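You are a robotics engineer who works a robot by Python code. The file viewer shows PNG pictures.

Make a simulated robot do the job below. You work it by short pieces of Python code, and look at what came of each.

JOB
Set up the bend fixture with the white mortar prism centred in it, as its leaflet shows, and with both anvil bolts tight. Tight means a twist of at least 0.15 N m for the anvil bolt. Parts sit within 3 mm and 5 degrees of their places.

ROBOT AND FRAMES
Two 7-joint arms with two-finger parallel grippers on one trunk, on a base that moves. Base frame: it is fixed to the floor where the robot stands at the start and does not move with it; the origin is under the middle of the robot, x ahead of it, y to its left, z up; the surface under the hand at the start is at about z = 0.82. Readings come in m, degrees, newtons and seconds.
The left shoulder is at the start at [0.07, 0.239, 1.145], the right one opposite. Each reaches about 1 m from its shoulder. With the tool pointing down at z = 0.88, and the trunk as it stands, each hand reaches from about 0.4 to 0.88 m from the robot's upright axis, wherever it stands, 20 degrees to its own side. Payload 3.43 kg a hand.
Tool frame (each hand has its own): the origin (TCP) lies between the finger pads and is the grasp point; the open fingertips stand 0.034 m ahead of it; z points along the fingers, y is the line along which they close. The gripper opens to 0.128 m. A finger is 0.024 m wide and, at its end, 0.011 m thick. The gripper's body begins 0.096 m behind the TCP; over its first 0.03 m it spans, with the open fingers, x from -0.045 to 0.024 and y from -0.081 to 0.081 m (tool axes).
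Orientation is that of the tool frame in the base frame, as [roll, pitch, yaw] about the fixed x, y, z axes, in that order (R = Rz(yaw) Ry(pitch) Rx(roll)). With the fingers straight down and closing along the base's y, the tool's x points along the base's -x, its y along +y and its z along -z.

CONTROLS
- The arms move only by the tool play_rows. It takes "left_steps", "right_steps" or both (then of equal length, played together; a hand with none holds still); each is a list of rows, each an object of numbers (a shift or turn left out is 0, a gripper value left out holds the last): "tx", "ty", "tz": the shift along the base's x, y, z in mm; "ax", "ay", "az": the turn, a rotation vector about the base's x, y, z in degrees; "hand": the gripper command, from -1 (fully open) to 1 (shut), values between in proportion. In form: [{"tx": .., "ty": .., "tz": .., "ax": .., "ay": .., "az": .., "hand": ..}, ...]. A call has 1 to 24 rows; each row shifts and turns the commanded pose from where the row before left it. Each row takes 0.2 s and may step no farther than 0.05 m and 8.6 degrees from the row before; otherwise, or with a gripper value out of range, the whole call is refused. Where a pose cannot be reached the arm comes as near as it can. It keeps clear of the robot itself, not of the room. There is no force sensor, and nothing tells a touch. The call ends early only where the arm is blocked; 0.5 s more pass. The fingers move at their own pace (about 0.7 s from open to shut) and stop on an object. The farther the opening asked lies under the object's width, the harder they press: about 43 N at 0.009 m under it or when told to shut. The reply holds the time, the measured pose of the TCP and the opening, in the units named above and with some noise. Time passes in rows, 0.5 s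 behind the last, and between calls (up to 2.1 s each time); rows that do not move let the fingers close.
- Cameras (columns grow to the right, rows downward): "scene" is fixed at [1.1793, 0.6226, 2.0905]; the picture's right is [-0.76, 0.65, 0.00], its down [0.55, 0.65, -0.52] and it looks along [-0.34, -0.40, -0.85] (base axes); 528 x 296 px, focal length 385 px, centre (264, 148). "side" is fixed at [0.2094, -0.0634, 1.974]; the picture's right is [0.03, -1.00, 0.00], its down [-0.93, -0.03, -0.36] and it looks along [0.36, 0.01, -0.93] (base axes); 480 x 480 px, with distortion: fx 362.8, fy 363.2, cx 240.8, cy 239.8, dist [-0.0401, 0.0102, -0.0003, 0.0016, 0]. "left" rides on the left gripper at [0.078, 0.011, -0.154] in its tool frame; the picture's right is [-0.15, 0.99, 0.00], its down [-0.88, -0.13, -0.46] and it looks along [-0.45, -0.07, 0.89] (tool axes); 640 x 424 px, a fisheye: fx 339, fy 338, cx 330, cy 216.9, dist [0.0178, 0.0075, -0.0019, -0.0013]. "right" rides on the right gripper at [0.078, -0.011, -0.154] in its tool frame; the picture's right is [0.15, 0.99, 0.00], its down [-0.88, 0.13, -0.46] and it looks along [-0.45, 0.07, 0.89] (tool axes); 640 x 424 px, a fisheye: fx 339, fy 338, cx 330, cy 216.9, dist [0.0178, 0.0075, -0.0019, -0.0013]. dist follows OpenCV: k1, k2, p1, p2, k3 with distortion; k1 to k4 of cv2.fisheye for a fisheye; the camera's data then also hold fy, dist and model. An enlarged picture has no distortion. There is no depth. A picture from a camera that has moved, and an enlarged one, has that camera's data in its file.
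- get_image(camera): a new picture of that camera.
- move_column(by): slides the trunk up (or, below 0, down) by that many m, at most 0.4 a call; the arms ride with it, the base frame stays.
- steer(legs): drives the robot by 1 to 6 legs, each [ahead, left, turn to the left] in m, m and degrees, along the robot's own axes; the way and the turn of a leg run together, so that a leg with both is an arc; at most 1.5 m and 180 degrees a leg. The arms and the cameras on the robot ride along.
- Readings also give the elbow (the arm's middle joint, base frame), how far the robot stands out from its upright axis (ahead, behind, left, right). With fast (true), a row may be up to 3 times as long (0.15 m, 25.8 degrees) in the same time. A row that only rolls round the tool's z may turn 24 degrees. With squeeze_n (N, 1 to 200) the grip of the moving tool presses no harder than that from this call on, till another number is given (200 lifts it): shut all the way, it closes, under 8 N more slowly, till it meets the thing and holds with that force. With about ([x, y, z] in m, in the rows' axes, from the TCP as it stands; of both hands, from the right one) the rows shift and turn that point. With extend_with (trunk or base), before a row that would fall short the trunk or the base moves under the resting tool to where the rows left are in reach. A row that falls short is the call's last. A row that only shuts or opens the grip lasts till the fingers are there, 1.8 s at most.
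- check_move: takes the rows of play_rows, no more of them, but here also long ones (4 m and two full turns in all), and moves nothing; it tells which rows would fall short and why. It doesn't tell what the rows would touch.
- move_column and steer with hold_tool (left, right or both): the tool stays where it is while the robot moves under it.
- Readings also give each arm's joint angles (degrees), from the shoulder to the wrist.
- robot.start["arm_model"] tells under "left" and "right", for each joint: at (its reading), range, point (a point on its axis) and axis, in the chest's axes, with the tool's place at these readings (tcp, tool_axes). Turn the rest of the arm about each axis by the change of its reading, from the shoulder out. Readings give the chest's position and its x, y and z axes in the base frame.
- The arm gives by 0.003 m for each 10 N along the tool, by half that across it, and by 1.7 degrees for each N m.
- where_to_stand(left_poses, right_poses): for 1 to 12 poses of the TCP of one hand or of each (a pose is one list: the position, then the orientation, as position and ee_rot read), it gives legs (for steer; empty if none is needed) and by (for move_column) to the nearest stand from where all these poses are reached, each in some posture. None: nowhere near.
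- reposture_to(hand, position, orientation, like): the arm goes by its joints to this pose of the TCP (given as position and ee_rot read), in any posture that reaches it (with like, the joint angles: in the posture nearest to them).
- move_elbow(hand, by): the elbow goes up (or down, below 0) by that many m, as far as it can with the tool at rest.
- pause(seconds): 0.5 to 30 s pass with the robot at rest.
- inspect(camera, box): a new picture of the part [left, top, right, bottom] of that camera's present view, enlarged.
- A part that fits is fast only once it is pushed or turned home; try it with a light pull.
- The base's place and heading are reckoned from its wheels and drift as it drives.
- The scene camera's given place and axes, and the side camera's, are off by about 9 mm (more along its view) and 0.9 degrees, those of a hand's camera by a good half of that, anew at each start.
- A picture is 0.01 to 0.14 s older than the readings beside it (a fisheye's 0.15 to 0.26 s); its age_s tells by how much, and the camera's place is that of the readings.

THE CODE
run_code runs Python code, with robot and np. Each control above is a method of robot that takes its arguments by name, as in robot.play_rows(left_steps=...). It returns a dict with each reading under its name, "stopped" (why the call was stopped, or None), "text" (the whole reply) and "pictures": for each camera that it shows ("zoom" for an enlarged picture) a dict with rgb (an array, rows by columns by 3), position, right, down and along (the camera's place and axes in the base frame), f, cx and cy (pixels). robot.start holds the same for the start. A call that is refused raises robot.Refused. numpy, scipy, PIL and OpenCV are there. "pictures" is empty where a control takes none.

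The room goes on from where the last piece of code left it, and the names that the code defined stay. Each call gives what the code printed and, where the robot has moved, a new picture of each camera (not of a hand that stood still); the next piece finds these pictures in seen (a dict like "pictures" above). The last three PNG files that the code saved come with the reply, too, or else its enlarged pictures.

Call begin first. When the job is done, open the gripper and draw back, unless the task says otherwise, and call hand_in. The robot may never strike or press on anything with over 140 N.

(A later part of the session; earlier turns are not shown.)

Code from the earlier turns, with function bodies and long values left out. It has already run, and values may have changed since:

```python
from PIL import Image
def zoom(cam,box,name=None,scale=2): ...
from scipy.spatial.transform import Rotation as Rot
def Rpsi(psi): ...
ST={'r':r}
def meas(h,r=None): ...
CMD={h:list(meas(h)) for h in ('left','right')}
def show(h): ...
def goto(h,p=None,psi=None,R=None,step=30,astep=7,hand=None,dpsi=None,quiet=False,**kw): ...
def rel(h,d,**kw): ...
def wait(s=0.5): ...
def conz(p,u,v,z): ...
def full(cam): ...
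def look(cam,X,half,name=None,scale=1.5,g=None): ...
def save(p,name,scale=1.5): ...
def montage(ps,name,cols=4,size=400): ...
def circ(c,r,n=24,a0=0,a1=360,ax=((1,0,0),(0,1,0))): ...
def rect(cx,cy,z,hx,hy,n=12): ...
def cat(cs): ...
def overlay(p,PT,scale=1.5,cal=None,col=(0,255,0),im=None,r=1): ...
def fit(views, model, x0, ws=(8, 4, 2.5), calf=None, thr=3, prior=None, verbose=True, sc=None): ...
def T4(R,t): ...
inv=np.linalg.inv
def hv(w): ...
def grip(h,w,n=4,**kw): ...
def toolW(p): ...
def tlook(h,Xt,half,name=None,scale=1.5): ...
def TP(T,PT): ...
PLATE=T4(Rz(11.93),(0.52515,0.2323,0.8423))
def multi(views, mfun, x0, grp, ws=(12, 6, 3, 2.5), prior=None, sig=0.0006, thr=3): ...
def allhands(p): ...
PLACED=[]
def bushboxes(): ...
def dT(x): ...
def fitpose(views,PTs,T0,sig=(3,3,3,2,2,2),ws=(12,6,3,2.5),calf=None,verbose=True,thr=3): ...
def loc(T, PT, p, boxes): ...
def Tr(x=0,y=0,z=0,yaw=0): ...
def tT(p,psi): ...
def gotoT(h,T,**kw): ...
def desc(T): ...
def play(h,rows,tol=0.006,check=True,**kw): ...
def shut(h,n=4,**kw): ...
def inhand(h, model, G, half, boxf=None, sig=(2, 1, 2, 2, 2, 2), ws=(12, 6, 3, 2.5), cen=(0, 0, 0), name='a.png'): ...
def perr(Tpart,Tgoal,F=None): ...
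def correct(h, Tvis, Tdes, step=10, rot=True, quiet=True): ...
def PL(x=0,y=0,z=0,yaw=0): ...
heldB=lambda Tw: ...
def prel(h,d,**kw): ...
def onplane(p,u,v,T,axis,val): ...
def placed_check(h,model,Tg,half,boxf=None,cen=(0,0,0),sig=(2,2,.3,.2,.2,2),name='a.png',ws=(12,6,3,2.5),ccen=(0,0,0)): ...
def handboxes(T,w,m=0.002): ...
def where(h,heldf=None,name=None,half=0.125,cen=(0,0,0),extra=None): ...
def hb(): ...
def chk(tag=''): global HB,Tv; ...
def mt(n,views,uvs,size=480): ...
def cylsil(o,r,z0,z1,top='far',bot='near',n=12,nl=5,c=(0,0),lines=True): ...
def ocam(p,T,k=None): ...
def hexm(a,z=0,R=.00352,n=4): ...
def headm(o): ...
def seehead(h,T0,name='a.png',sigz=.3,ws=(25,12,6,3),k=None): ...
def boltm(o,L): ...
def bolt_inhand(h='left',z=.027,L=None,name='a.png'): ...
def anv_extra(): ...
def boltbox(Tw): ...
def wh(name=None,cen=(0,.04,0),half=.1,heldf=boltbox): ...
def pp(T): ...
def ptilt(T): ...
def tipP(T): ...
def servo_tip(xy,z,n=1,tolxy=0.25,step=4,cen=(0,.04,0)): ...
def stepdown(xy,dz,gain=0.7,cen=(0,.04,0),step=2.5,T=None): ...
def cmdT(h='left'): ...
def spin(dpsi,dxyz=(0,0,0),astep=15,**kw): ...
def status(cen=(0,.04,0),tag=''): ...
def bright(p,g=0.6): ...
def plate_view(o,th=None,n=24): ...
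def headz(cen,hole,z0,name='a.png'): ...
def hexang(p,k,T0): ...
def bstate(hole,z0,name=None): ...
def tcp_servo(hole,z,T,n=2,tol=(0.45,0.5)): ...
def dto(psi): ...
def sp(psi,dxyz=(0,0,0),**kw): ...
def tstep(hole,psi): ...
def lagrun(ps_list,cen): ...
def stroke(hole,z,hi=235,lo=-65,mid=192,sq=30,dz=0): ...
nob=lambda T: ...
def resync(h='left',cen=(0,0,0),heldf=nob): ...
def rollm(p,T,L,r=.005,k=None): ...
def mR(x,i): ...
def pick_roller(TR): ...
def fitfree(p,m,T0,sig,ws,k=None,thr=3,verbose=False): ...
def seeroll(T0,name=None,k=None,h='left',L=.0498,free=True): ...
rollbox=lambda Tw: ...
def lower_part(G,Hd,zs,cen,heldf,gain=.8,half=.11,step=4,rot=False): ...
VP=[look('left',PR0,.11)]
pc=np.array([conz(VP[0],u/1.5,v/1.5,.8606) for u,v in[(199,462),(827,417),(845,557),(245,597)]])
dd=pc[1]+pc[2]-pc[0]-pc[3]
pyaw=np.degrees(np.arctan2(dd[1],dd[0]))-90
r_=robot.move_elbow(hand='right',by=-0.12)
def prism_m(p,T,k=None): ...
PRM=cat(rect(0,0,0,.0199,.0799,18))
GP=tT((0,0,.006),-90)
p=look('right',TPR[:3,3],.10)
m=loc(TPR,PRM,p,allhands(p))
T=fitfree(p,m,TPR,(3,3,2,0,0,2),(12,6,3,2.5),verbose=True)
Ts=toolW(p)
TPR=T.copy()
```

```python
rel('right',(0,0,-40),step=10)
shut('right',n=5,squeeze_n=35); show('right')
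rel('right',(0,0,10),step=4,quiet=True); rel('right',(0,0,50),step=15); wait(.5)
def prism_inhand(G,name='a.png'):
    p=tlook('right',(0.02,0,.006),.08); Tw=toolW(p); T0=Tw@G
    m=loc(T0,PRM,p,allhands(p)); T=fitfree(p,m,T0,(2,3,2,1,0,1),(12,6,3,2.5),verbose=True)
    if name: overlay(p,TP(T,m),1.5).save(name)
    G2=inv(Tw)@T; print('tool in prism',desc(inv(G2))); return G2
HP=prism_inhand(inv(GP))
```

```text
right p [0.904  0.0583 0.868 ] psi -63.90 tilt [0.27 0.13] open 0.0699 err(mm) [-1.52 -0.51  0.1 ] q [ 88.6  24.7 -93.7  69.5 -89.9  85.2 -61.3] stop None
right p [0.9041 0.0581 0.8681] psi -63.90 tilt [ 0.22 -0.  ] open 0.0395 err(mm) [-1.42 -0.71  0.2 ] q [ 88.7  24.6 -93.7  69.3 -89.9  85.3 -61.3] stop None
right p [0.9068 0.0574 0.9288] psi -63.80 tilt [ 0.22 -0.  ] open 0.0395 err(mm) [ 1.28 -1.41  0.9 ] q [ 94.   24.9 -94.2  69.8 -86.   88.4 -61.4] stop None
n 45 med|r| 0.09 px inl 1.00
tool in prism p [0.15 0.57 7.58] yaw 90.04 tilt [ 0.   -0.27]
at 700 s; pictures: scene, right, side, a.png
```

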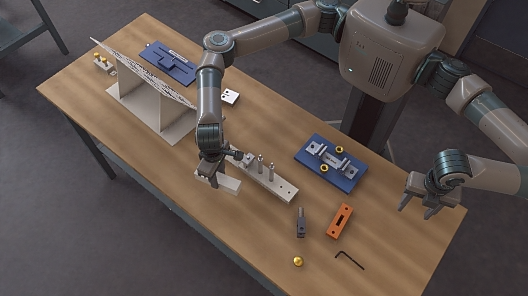

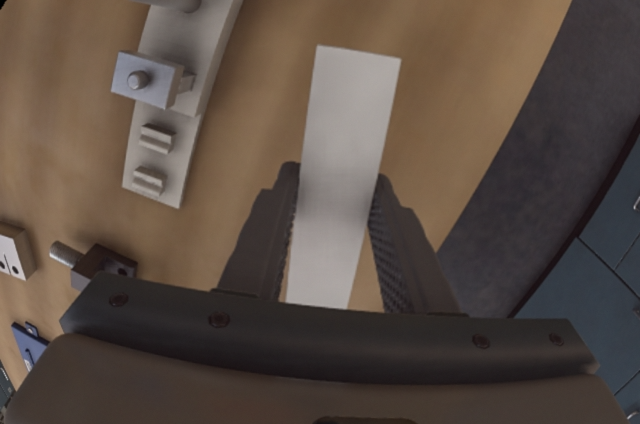

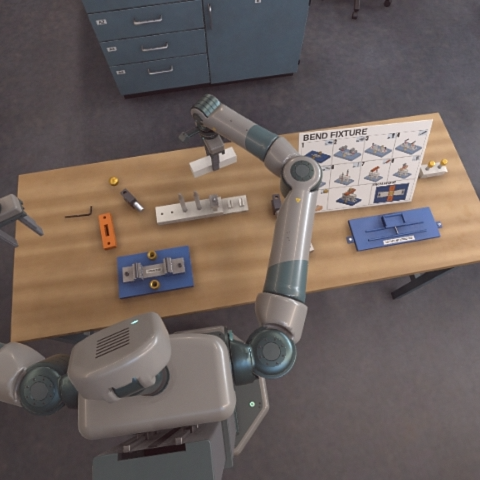

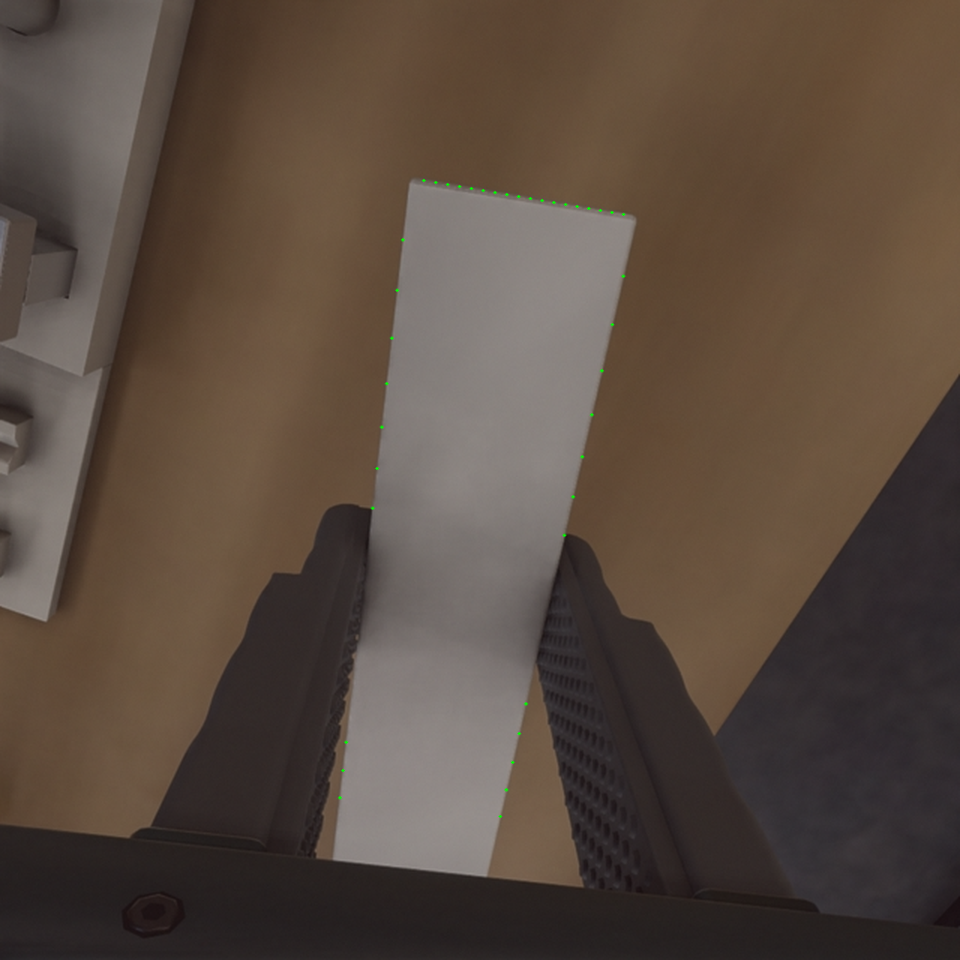

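```python
import io,contextlib
def wh(name=None,cen=(0,.04,0),half=.1,heldf=None,h='left'):
    with contextlib.redirect_stdout(io.StringIO()) as s_:
        T=where(h,heldf,name,half,cen)
    return T,s_.getvalue().strip()
def lower_part(G,Hd,zs,cen,heldf,gain=.8,half=.11,step=4,rot=False,h='left',name=None):
    T,s_=wh(cen=cen,heldf=heldf,half=half,h=h); print('start',perr(T@Hd,G),s_)
    for z in zs:
        d,a=perr(T@Hd,G); dd=np.r_[-d[:2]*gain,z-d[2]]
        if rot:
            dR=(G@inv(Hd))[:3,:3]@T[:3,:3].T
            goto(h,CMD[h][0]+PLATE[:3,:3]@dd/1000+(np.eye(3)-dR)@(T[:3,:3]@Hd[:3,3]),R=dR@CMD[h][1],step=step,quiet=True)
        else: prel(h,dd,step=step)
        wait(.5); T,s_=wh(name,cen=cen,heldf=heldf,half=half,h=h); print(z,perr(T@Hd,G),'cmd-vis',(pp(cmdT(h))-pp(T)).round(1),s_)
    return T
GPR=PL(0,0,81.2)
prbox=lambda Tw:[(Tw@HP,(-.022,-.082,-.042),(.022,.082,.002))]
goto('right',(None,None,1.06),step=20)
Tg=Tr(z=.02)@GPR@inv(HP)
goto('right',np.r_[Tg[:2,3],1.05],R=Tg[:3,:3],step=20); goto('right',Tg[:3,3],step=12); wait(.5)
HP=prism_inhand(HP,None)
T,s_=wh('a.png',cen=(0,.02,0),half=.125,heldf=prbox,h='right'); print(perr(T@HP,GPR),s_)
```

```text
right p [0.9058 0.0579 1.061 ] psi -63.80 tilt [ 0.22 -0.  ] open 0.0395 err(mm) [ 0.28 -0.91  1.  ] q [103.3  23.  -90.5  64.8 -81.1  99.  -63.7] stop None
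right p [0.5256 0.2319 1.0505] psi -77.70 tilt [ 0.3  -0.45] open 0.0395 err(mm) [ 0.42 -0.99  0.5 ] q [109.9   8.1 -85.9 117.2 -69.7  87.5  17.1] stop None
right p [0.5245 0.2331 0.9518] psi -77.70 tilt [ 0.28 -0.35] open 0.0395 err(mm) [-0.68  0.21  0.72] q [101.8   6.7 -94.2 120.8 -81.5  82.1  20.8] stop None
n 41 med|r| 0.09 px inl 0.95
tool in prism p [0.03 0.52 7.56] yaw 89.92 tilt [-0.   -0.75]
(array([-0.2976, -1.3949, 20.7645]), array([ 0.383 , -0.1685,  0.5171])) n 106 med|r| 0.08 px inl 0.98
at 709 s; pictures: scene, right, side, a.png
```

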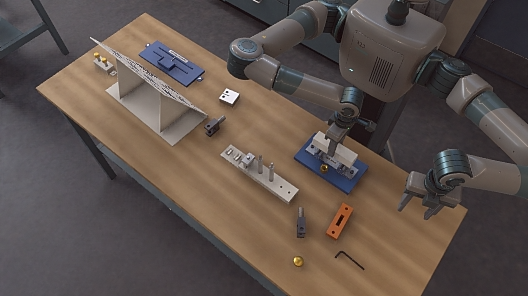

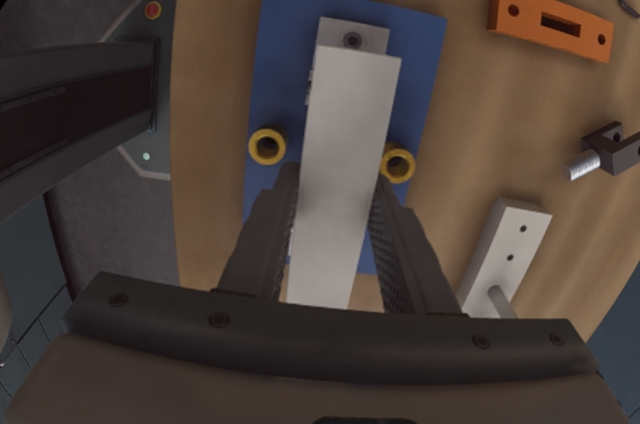

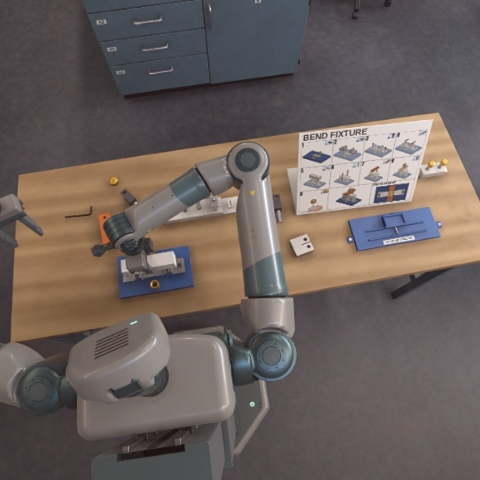

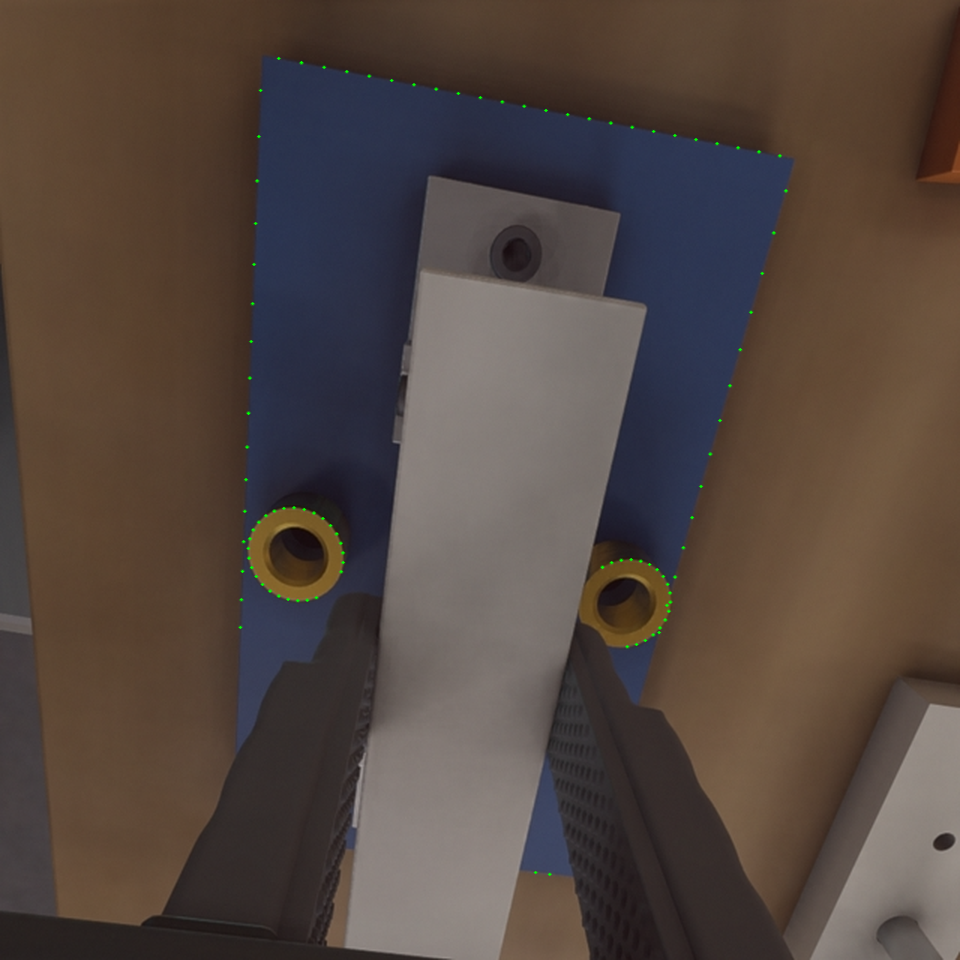

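```python
HP=inv(T4(Rot.from_euler('x',-0.3,degrees=True).as_matrix()@Rpsi(-90),(0.0001,.00055,.0076)))
print(desc(inv(HP)))
T=lower_part(GPR,HP,(10,),(0,.02,0),prbox,gain=.9,half=.125,h='right',rot=True)
T=lower_part(GPR,HP,(5,2,0.3),(0,.02,0),prbox,gain=.6,half=.125,h='right',step=2)
```

```text
p [0.1  0.55 7.6 ] yaw 90.00 tilt [ 0.  -0.3]
start (array([-0.3768, -1.4938, 20.7191]), array([-0.0623, -0.1776,  0.4385])) n 106 med|r| 0.07 px inl 0.98
10 (array([-0.6519, -0.3446,  9.467 ]), array([ 0.1621,  0.2352, -0.0713])) cmd-vis [ 1.   1.7 -0.2] n 97 med|r| 0.06 px inl 0.99
start (array([-0.6366, -0.3389,  9.4691]), array([ 0.1596,  0.2419, -0.0748])) n 99 med|r| 0.06 px inl 0.98
5 (array([0.0921, 0.3422, 5.7911]), array([ 0.1612,  0.278 , -0.0693])) cmd-vis [ 0.7  1.2 -1. ] n 95 med|r| 0.08 px inl 1.00
2 (array([ 0.3674, -0.2469,  0.8755]), array([ 0.1565,  0.2471, -0.0657])) cmd-vis [0.3 1.6 0.1] n 95 med|r| 0.06 px inl 0.99
0.3 (array([ 0.3494, -0.328 ,  0.9479]), array([ 0.172 ,  0.2513, -0.0642])) cmd-vis [ 0.1  1.9 -0.5] n 95 med|r| 0.08 px inl 0.99
at 714 s; pictures: scene, right, side, 1732_zoom.png, 1736_zoom.png, 1740_zoom.png
```

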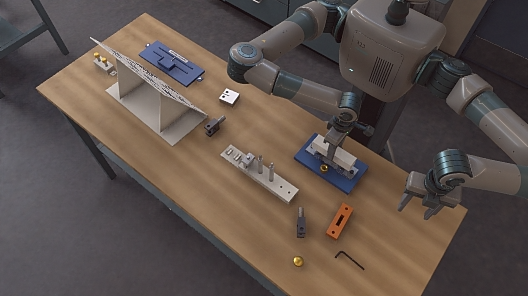

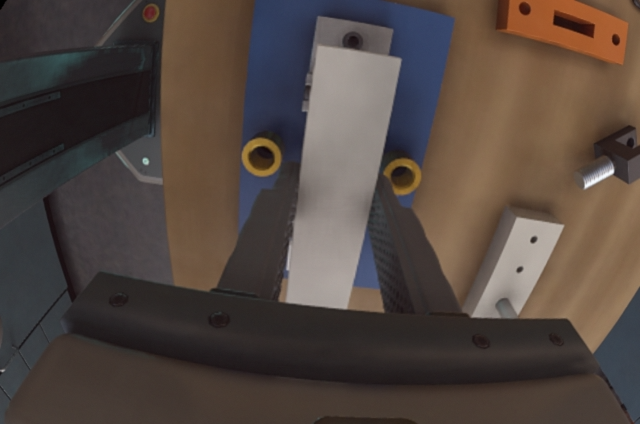

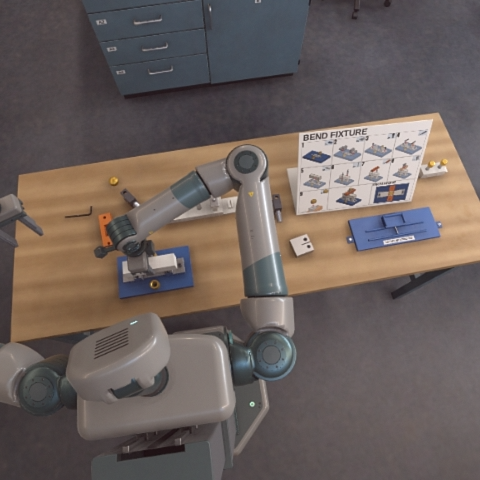

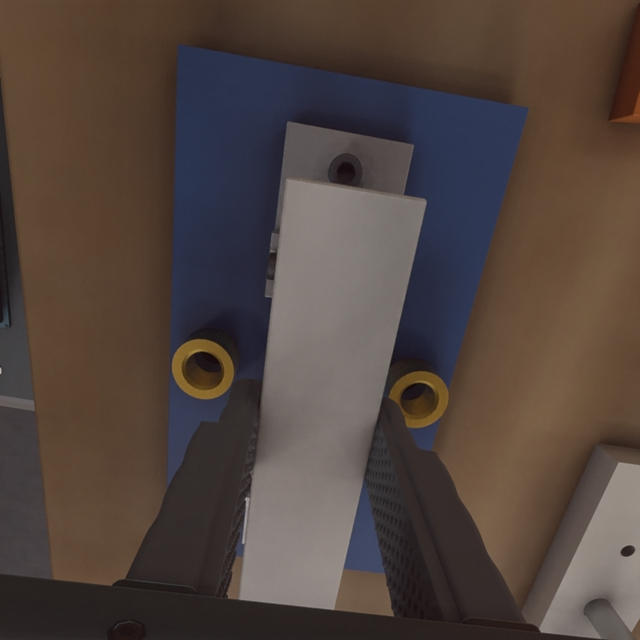

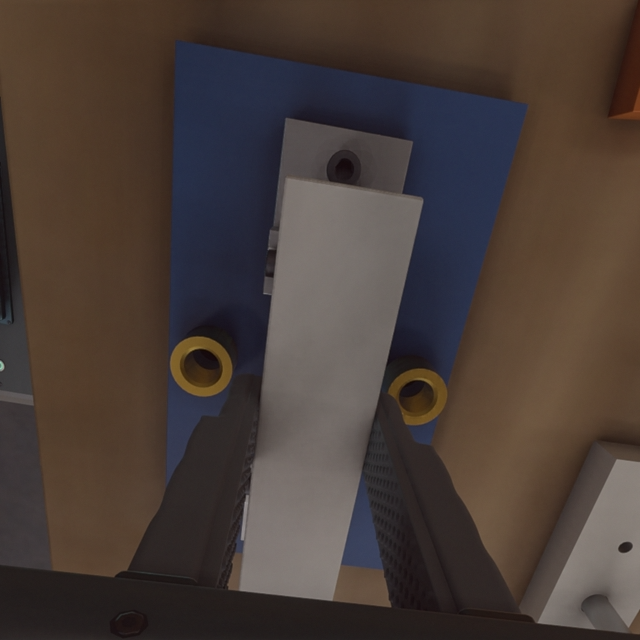

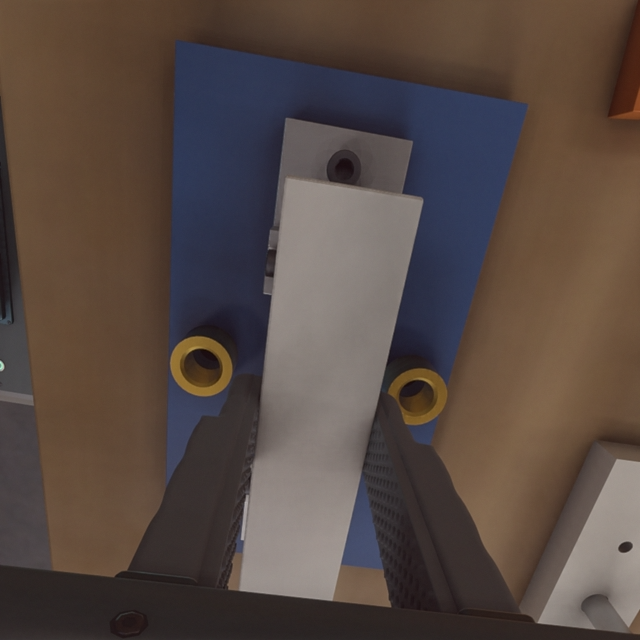

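```python
for i in range(3):
    prel('right',(0,0,-0.9),step=1); wait(.5); T,s_=wh(cen=(0,.02,0),half=.125,heldf=prbox,h='right'); print(perr(T@HP,GPR),(pp(cmdT('right'))-pp(T)).round(1))
    if (pp(cmdT('right'))-pp(T))[2]<-1.7: break
save(ST['vp'][0],'a.png',1)
```

```text
(array([ 0.6218, -0.0917, -0.5206]), array([ 0.1804,  0.241 , -0.0664])) [-0.1  1.6  0. ]
(array([ 0.3163, -0.2856, -0.6897]), array([ 0.2215,  0.1765, -0.0742])) [ 0.2  1.8 -0.7]
(array([ 0.2166, -0.2942, -0.7827]), array([ 0.2236,  0.0673, -0.0824])) [ 0.3  1.8 -1.5]
at 718 s; pictures: scene, side, a.png
```

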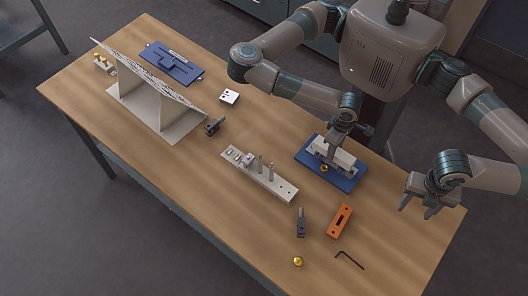

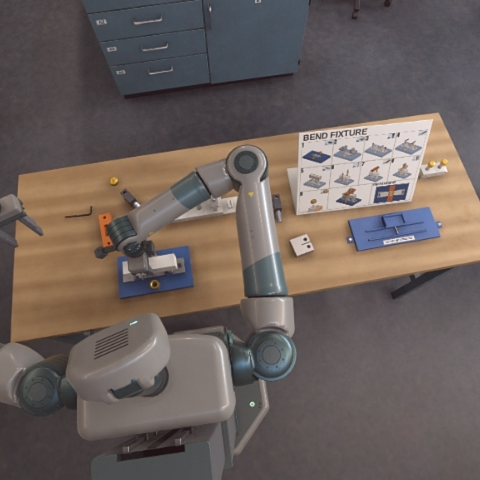

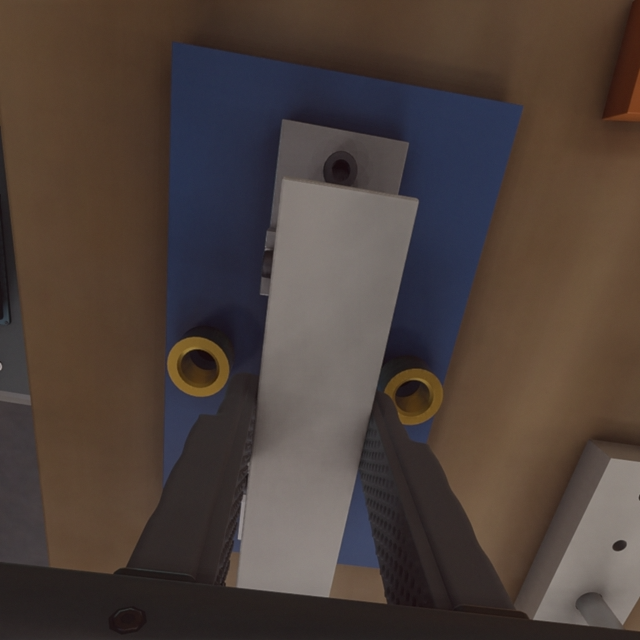

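```python
grip('right',0.046,n=4); grip('right',0.075,n=3); rel('right',(0,0,70),step=12); wait(.5)
PLACED.append((GPR,(-.022,-.082,-.042),(.022,.082,.002)))
def check_prism(h,name='a.png'):
    T,s_=wh(cen=(0,0,0.02),half=.13,heldf=nob,h=h); p,k=ST['vp']
    m=loc(GPR,PRM,p,allhands(p)+EXTRA); Tp=fitfree(p,m,GPR,(3,3,1,0,0,2),(8,4,2.5,2.5),k,verbose=True)
    if name: overlay(p,TP(Tp,m),1.5,k).save(name)
    print('prism error',perr(Tp,GPR),s_); return Tp
EXTRA=[]
TPP=check_prism('right')
goto('right',(None,None,1.08),quiet=True); goto('right',(0.66,-0.12,1.10),psi=-60); goto('right',(0.64,-0.27,1.12),psi=-60)
```

```text
right p [0.524  0.2332 0.9982] psi -78.40 tilt [-0.25 -0.26] open 0.0746 err(mm) [-1.33 -1.24 -0.63] q [106.    7.3 -90.3 119.2 -75.3  84.   19.3] stop None
n 76 med|r| 0.09 px inl 0.89
prism error (array([ 0.1083, -0.2251, -0.2901]), array([ 0.    ,  0.    , -0.1068])) n 135 med|r| 0.07 px inl 1.00
right p [ 0.6596 -0.12    1.0983] psi -59.80 tilt [0.26 0.15] open 0.0746 err(mm) [-0.4  0.  -1.7] q [108.   59.  -80.4 121.4 -68.8 105.7 -44. ] stop None
right p [ 0.6393 -0.2717  1.1193] psi -59.90 tilt [0.31 0.06] open 0.0746 err(mm) [-0.7 -1.7 -0.7] q [110.   76.8 -77.1 118.1 -69.5 115.4 -63.6] stop None
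at 729 s; pictures: scene, right, side, a.png
```

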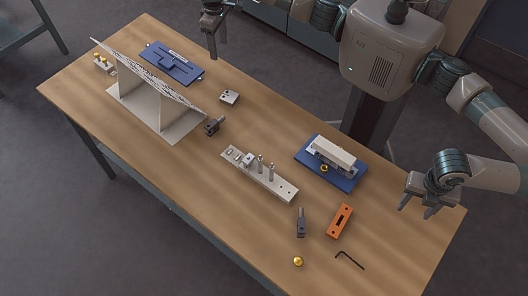

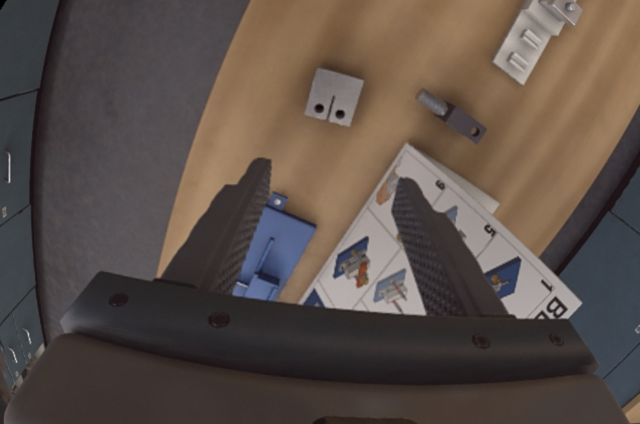

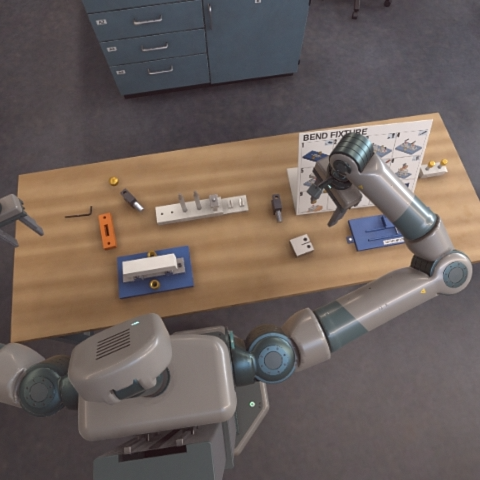

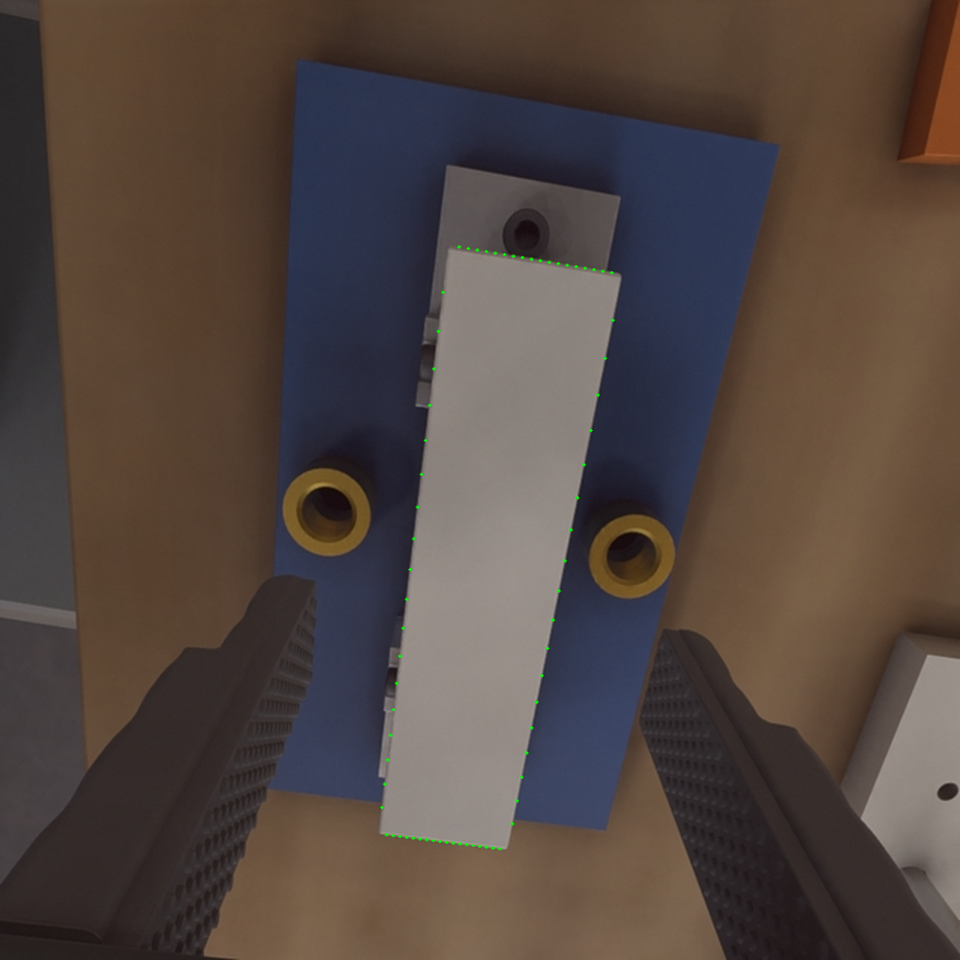

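```python
z=zoom('right',[310,150,450,300],None); 
Image.fromarray(z['rgb']).rotate(-125,expand=True,resample=Image.BICUBIC).resize((1200,1200)).save('b.png')
grip('left',0.128)
PC=np.array([.751,.127,.90]); VQ=[]
for pos,psi in [((0.70,0.115,1.04),12),((0.72,0.13,1.04),60),((0.74,0.16,1.04),145)]:
    goto('left',pos,psi=psi); wait(.6); VQ.append(look('left',PC,.065))
montage(VQ,'a.png',3,640)
```

```text
left p [0.6993 0.1181 1.0415] psi 11.90 tilt [ 0.02 -0.1 ] open 0.1279 err(mm) [-0.7  3.1  1.5] q [102.3   6.2 -85.4  91.4 -77.7  95.3 -91.8] stop None
left p [0.7194 0.1322 1.0384] psi 59.80 tilt [-0.27 -0.07] open 0.1279 err(mm) [-0.6  2.2 -1.6] q [104.1   7.2 -89.3  88.5 -75.9  92.7 -48.5] stop None
left p [0.7395 0.1612 1.0379] psi 145.00 tilt [ 0.08 -0.06] open 0.1279 err(mm) [-0.5  1.2 -2.1] q [109.4   9.3 -98.   86.8 -70.8  86.3  30.6] stop None
at 741 s; pictures: scene, left, side, b.png, a.png
```

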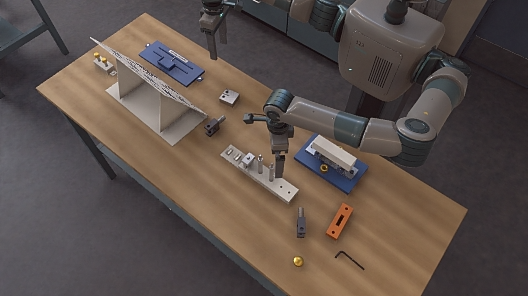

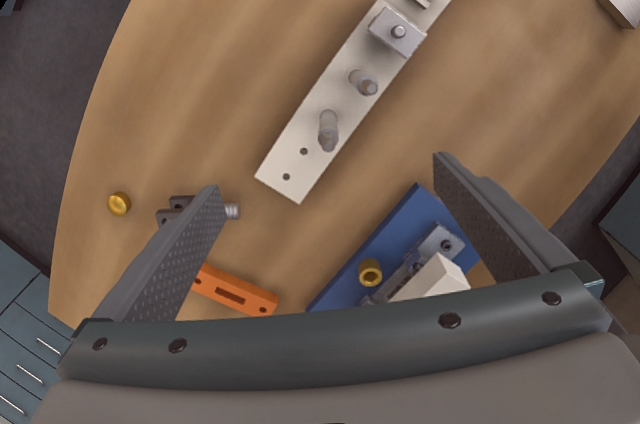

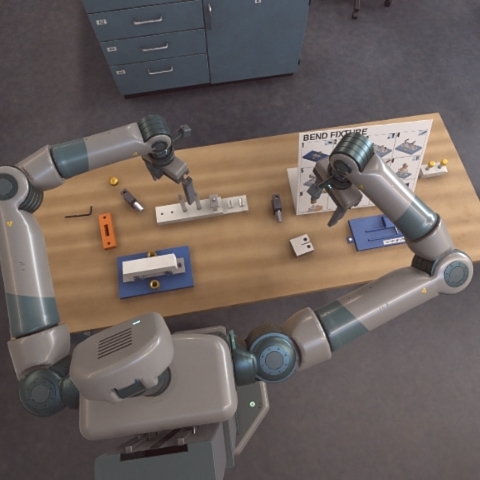

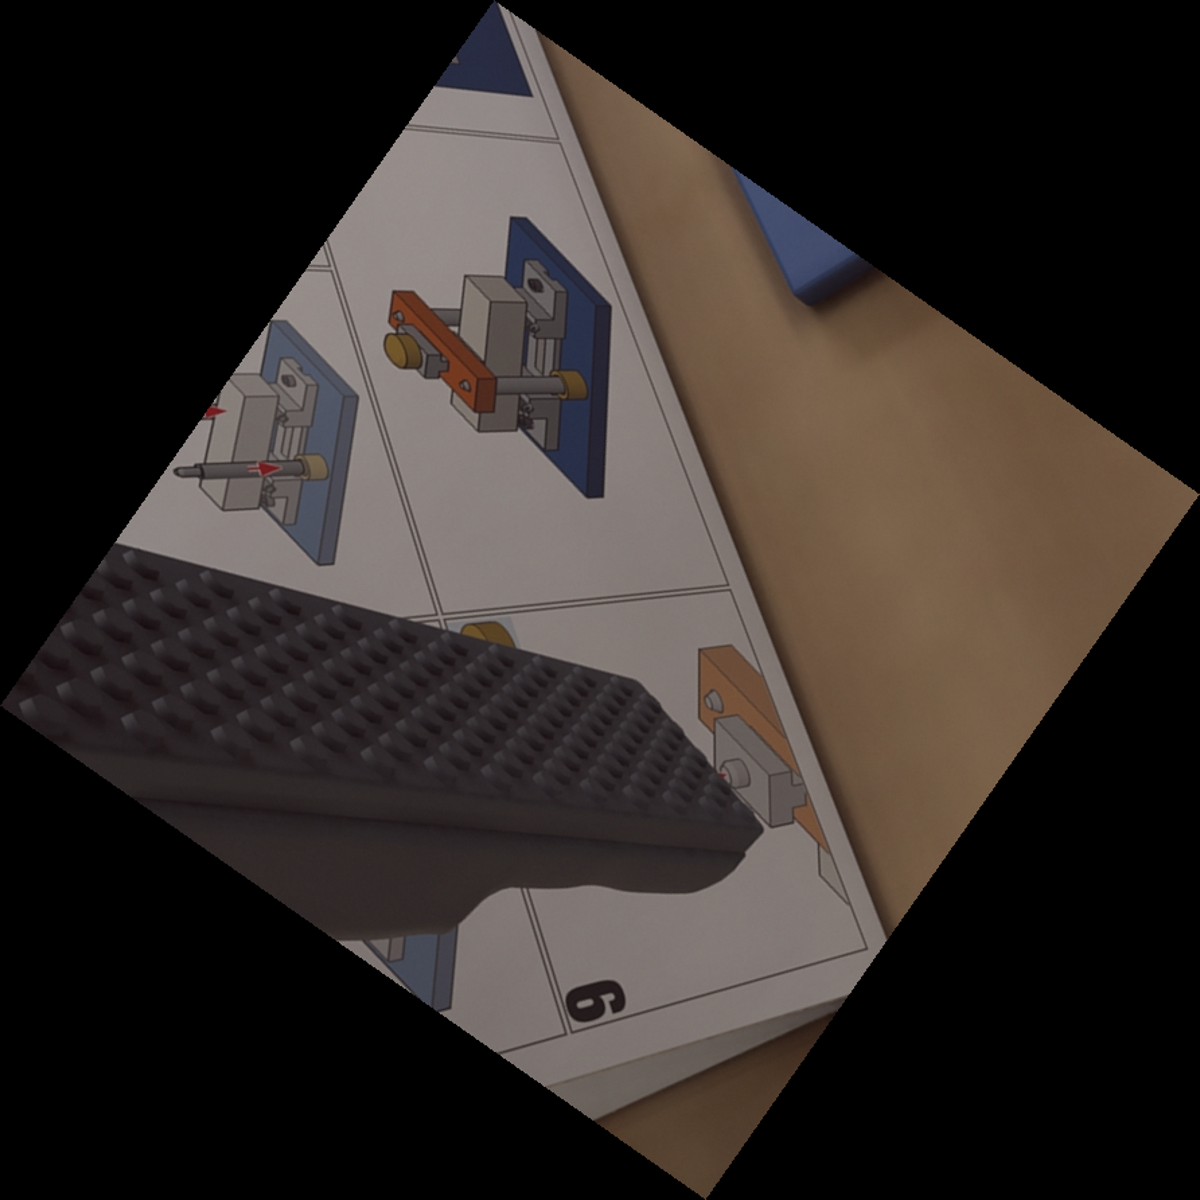

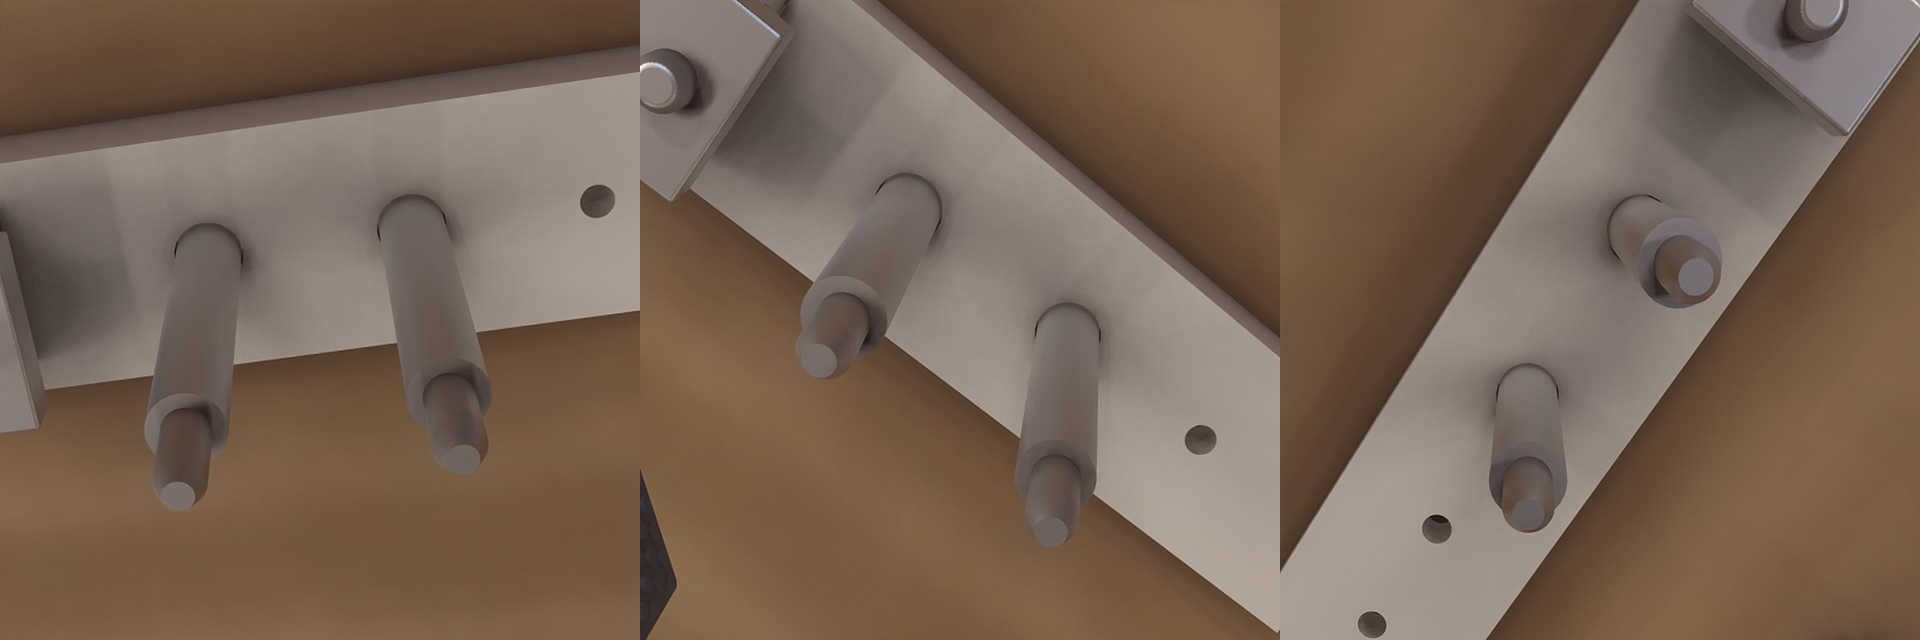

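```python
def postm(o,r=.008,rt=.003,h=.026,rp=.005,zlo=-.088,bot=False):
    a=np.degrees(np.arctan2(o[1],o[0]))
    cs=cylsil(o,r,zlo,-.002,top=None,bot=('near' if bot else None),nl=16)+cylsil(o,rp,.008,.019,top=None,bot=None,nl=4)
    cs+=[circ((0,0,0),r,16,a-110,a+110),circ((0,0,h),rt,16)]
    return cat(cs)
t1=mt('p1 tip',VQ,[(462,458),(1051,531),(1528,514)],640); t2=mt('p2 tip',VQ,[(177,496),(818,360),(1696,275)],640)
vs=VQ+VQ
def mP(x,i):
    q=x[:5] if i<3 else x[5:10]; T=T4(Rot.from_rotvec([q[3],q[4],0],degrees=True).as_matrix(),q[:3])
    T0=Tr(*(t1 if i<3 else t2)[:2],.938)
    return TP(T,postm(ocam(vs[i],T0),*x[10:]))
x,ks=multi(vs,mP,np.r_[t1[:2],.938,0,0,t2[:2],.938,0,0,.008,.003,.026,.005],[0,1,2,0,1,2],ws=(8,5,3,2.5),thr=2); print(x[:5],x[5:10],x[10:]*1000)
montage([overlay(VQ[i],cat([mP(x,i),mP(x,i+3)]),1,ks[i]) for i in range(3)],'a.png',3,640)
xP=x
```

```text
p1 tip [746.5 150.9 964. ] [0.5 0.6 0.2]
p2 tip [757.2 101.7 963.9] [0.4 0.7 0.3]
n 414 med|r| 0.11 px inl 0.96
[0.7468 0.1507 0.9394 0.0446 0.0115] [0.7573 0.1017 0.9393 0.066  0.017 ] [ 7.9938  2.9925 25.0264  5.0103]
at 741 s; pictures: a.png
```

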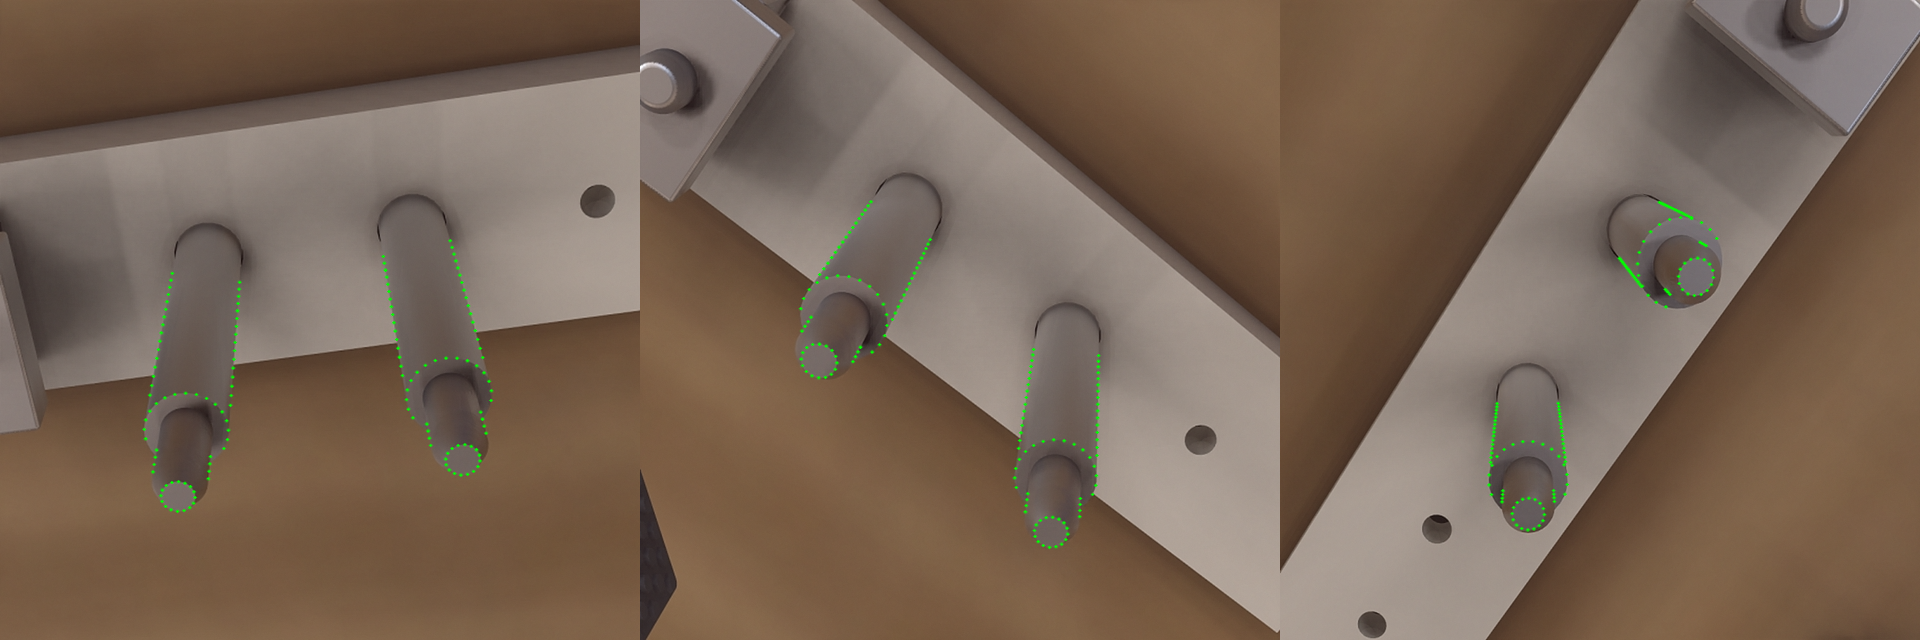

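```python
PO1=Tr(.7468,.1507,.9393); PO2=Tr(.7573,.1017,.9393)
def seepost(T0,name=None,sig=(2,2,0,0,0,0),zlo=-.088,bot=False,k=None,ws=(12,6,3,2.5),boxes=[]):
    p=look('left',(T0@[0,0,-.035,1])[:3],.055); m=loc(T0,postm(ocam(p,T0,k),h=.025,zlo=zlo,bot=bot),p,handboxes(toolW(p),ST['r']['left_opening']+.001,0.0005)+boxes)
    T=fitfree(p,m,T0,sig,ws,k,thr=2,verbose=True)
    if name: overlay(p,TP(T,m),1.5,k).save(name)
    return T,toolW(p)
grip('left',0.034)
goto('left',(.7468,.1507,1.03),psi=60); goto('left',(None,None,.975),step=12); wait(.5)
T,Ts=seepost(PO1); print(desc(inv(T)@Ts))
d=T[:3,3]-Ts[:3,3]; goto('left',np.r_[CMD['left'][0][:2]+d[:2],.9333],step=10); wait(.5)
T,Ts=seepost(PO1,'a.png'); print(desc(inv(T)@Ts))
T2,Ts=seepost(T,None,sig=(2,2,2,0,0,0),ws=(3,2.5)); print(desc(inv(T2)@Ts))
```

```text
left p [0.7453 0.1548 1.0277] psi 59.80 tilt [-0.26  0.15] open 0.0339 err(mm) [-1.5  4.1 -2.3] q [103.4   8.4 -91.   85.2 -76.9  92.  -53.2] stop None
left p [0.7446 0.1547 0.9726] psi 59.90 tilt [-0.01 -0.22] open 0.0339 err(mm) [-2.2  4.  -2.4] q [ 99.1   9.  -93.3  87.5 -81.   88.2 -52. ] stop None
n 70 med|r| 0.19 px inl 0.93
p [-1.39  3.54 32.89] yaw -120.20 tilt [ 0.06 -0.19]
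left p [0.7461 0.1519 0.9321] psi 59.80 tilt [-0.01 -0.22] open 0.0339 err(mm) [-2.09  4.74 -1.2 ] q [ 96.    8.5 -95.2  87.7 -84.1  85.7 -51.5] stop None
n 71 med|r| 0.17 px inl 0.96
p [-0.51 -0.06 -7.43] yaw -120.23 tilt [ 0.07 -0.13]
n 74 med|r| 0.12 px inl 0.95
p [-0.39  0.07 -7.78] yaw -120.23 tilt [ 0.07 -0.13]
at 754 s; pictures: scene, left, side, a.png
```

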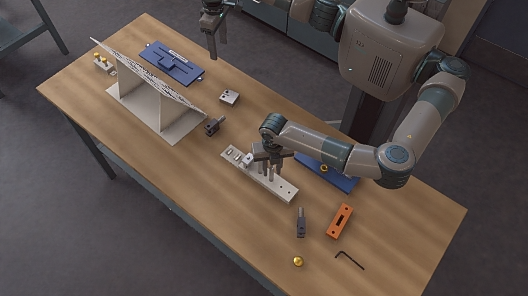

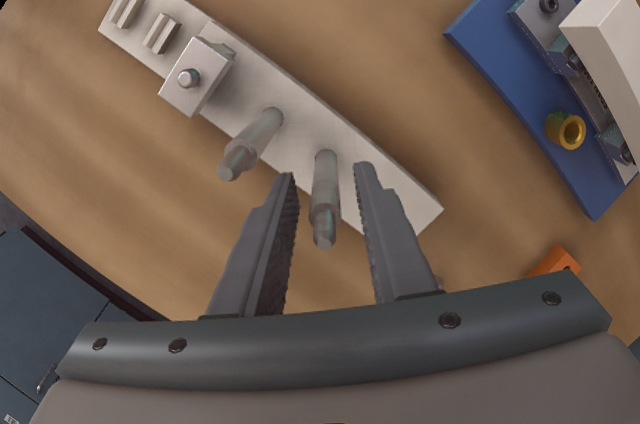

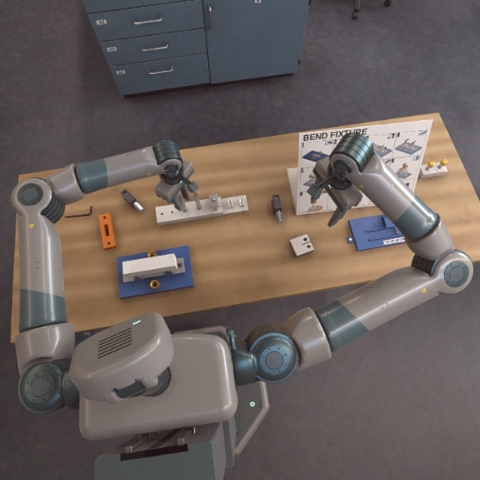

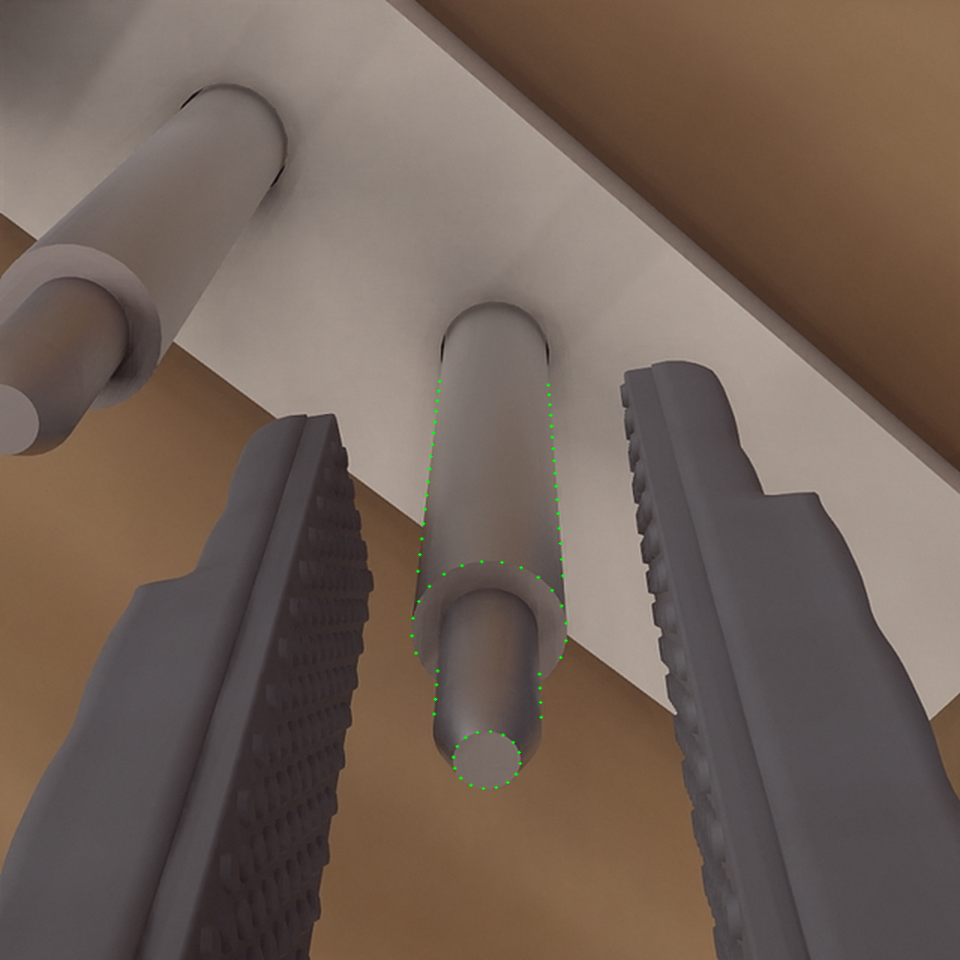

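```python
G0=inv(Ts)@T2
CMD['left'][0]=(PO1@inv(G0))[:3,3].copy()
shut('left',n=5,squeeze_n=25); show('left')
rel('left',(0,0,28),step=3,quiet=True); rel('left',(0,0,25),step=10); wait(.5)
def post_inhand(G,name='a.png',L=None):
    g=full('left'); T0=toolW(g)@G
    p=look('left',(T0@[0,0,-.04,1])[:3],.06); B=handboxes(toolW(p),ST['r']['left_opening']+.001,0.0005)
    o=ocam(p,T0); m=loc(T0,postm(o,h=.025,zlo=-.105),p,B)
    T=fitfree(p,m,T0,(1,1,.3,.5,.5,0),(8,4,2.5,2.5),thr=2,verbose=True)
    p2=look('left',(T@[0,0,-.112,1])[:3],.015)
    arc=lambda L:cat(cylsil(o,.008,-L,-L+.01,top=None,n=20,nl=4))
    Lx=fit([p2],lambda x,i:TP(T@Tr(x[1]*o[1]/np.hypot(*o[:2]),-x[1]*o[0]/np.hypot(*o[:2]),0),arc(x[0])),[.112,0],ws=(30,15,8,4),thr=1)
    print('apparent length',Lx*1000)
    if name: montage([overlay(p,TP(T,m),1),overlay(p2,TP(T,arc(Lx[0])),1)],name,2,700)
    G2=inv(toolW(p))@T; print('tool in post',desc(inv(G2)),'| post axis in tool',np.degrees(G2[:2,2]).round(2)); return G2,Lx[0]
HPo,Lp=post_inhand(G0)
```

```text
left p [0.7463 0.1516 0.9319] psi 60.00 tilt [-0.14 -0.04] open 0.0157 err(mm) [-0.11  0.83  0.38] q [ 96.    8.4 -95.2  87.3 -83.9  85.9 -51.6] stop None
left p [0.7472 0.1505 0.9846] psi 59.80 tilt [-0.1  -0.17] open 0.0157 err(mm) [ 0.79 -0.27  0.08] q [ 99.7   8.2 -92.4  86.3 -80.3  89.5 -52.3] stop None
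n 59 med|r| 0.10 px inl 0.95
n 28 med|r| 0.11 px inl 1.00
apparent length [112.2922   0.0869]
tool in post p [-0.27 -0.26 -7.72] yaw -120.23 tilt [-0.07 -0.14] | post axis in tool [ 0.16 -0.01]
at 760 s; pictures: scene, left, side, a.png
```

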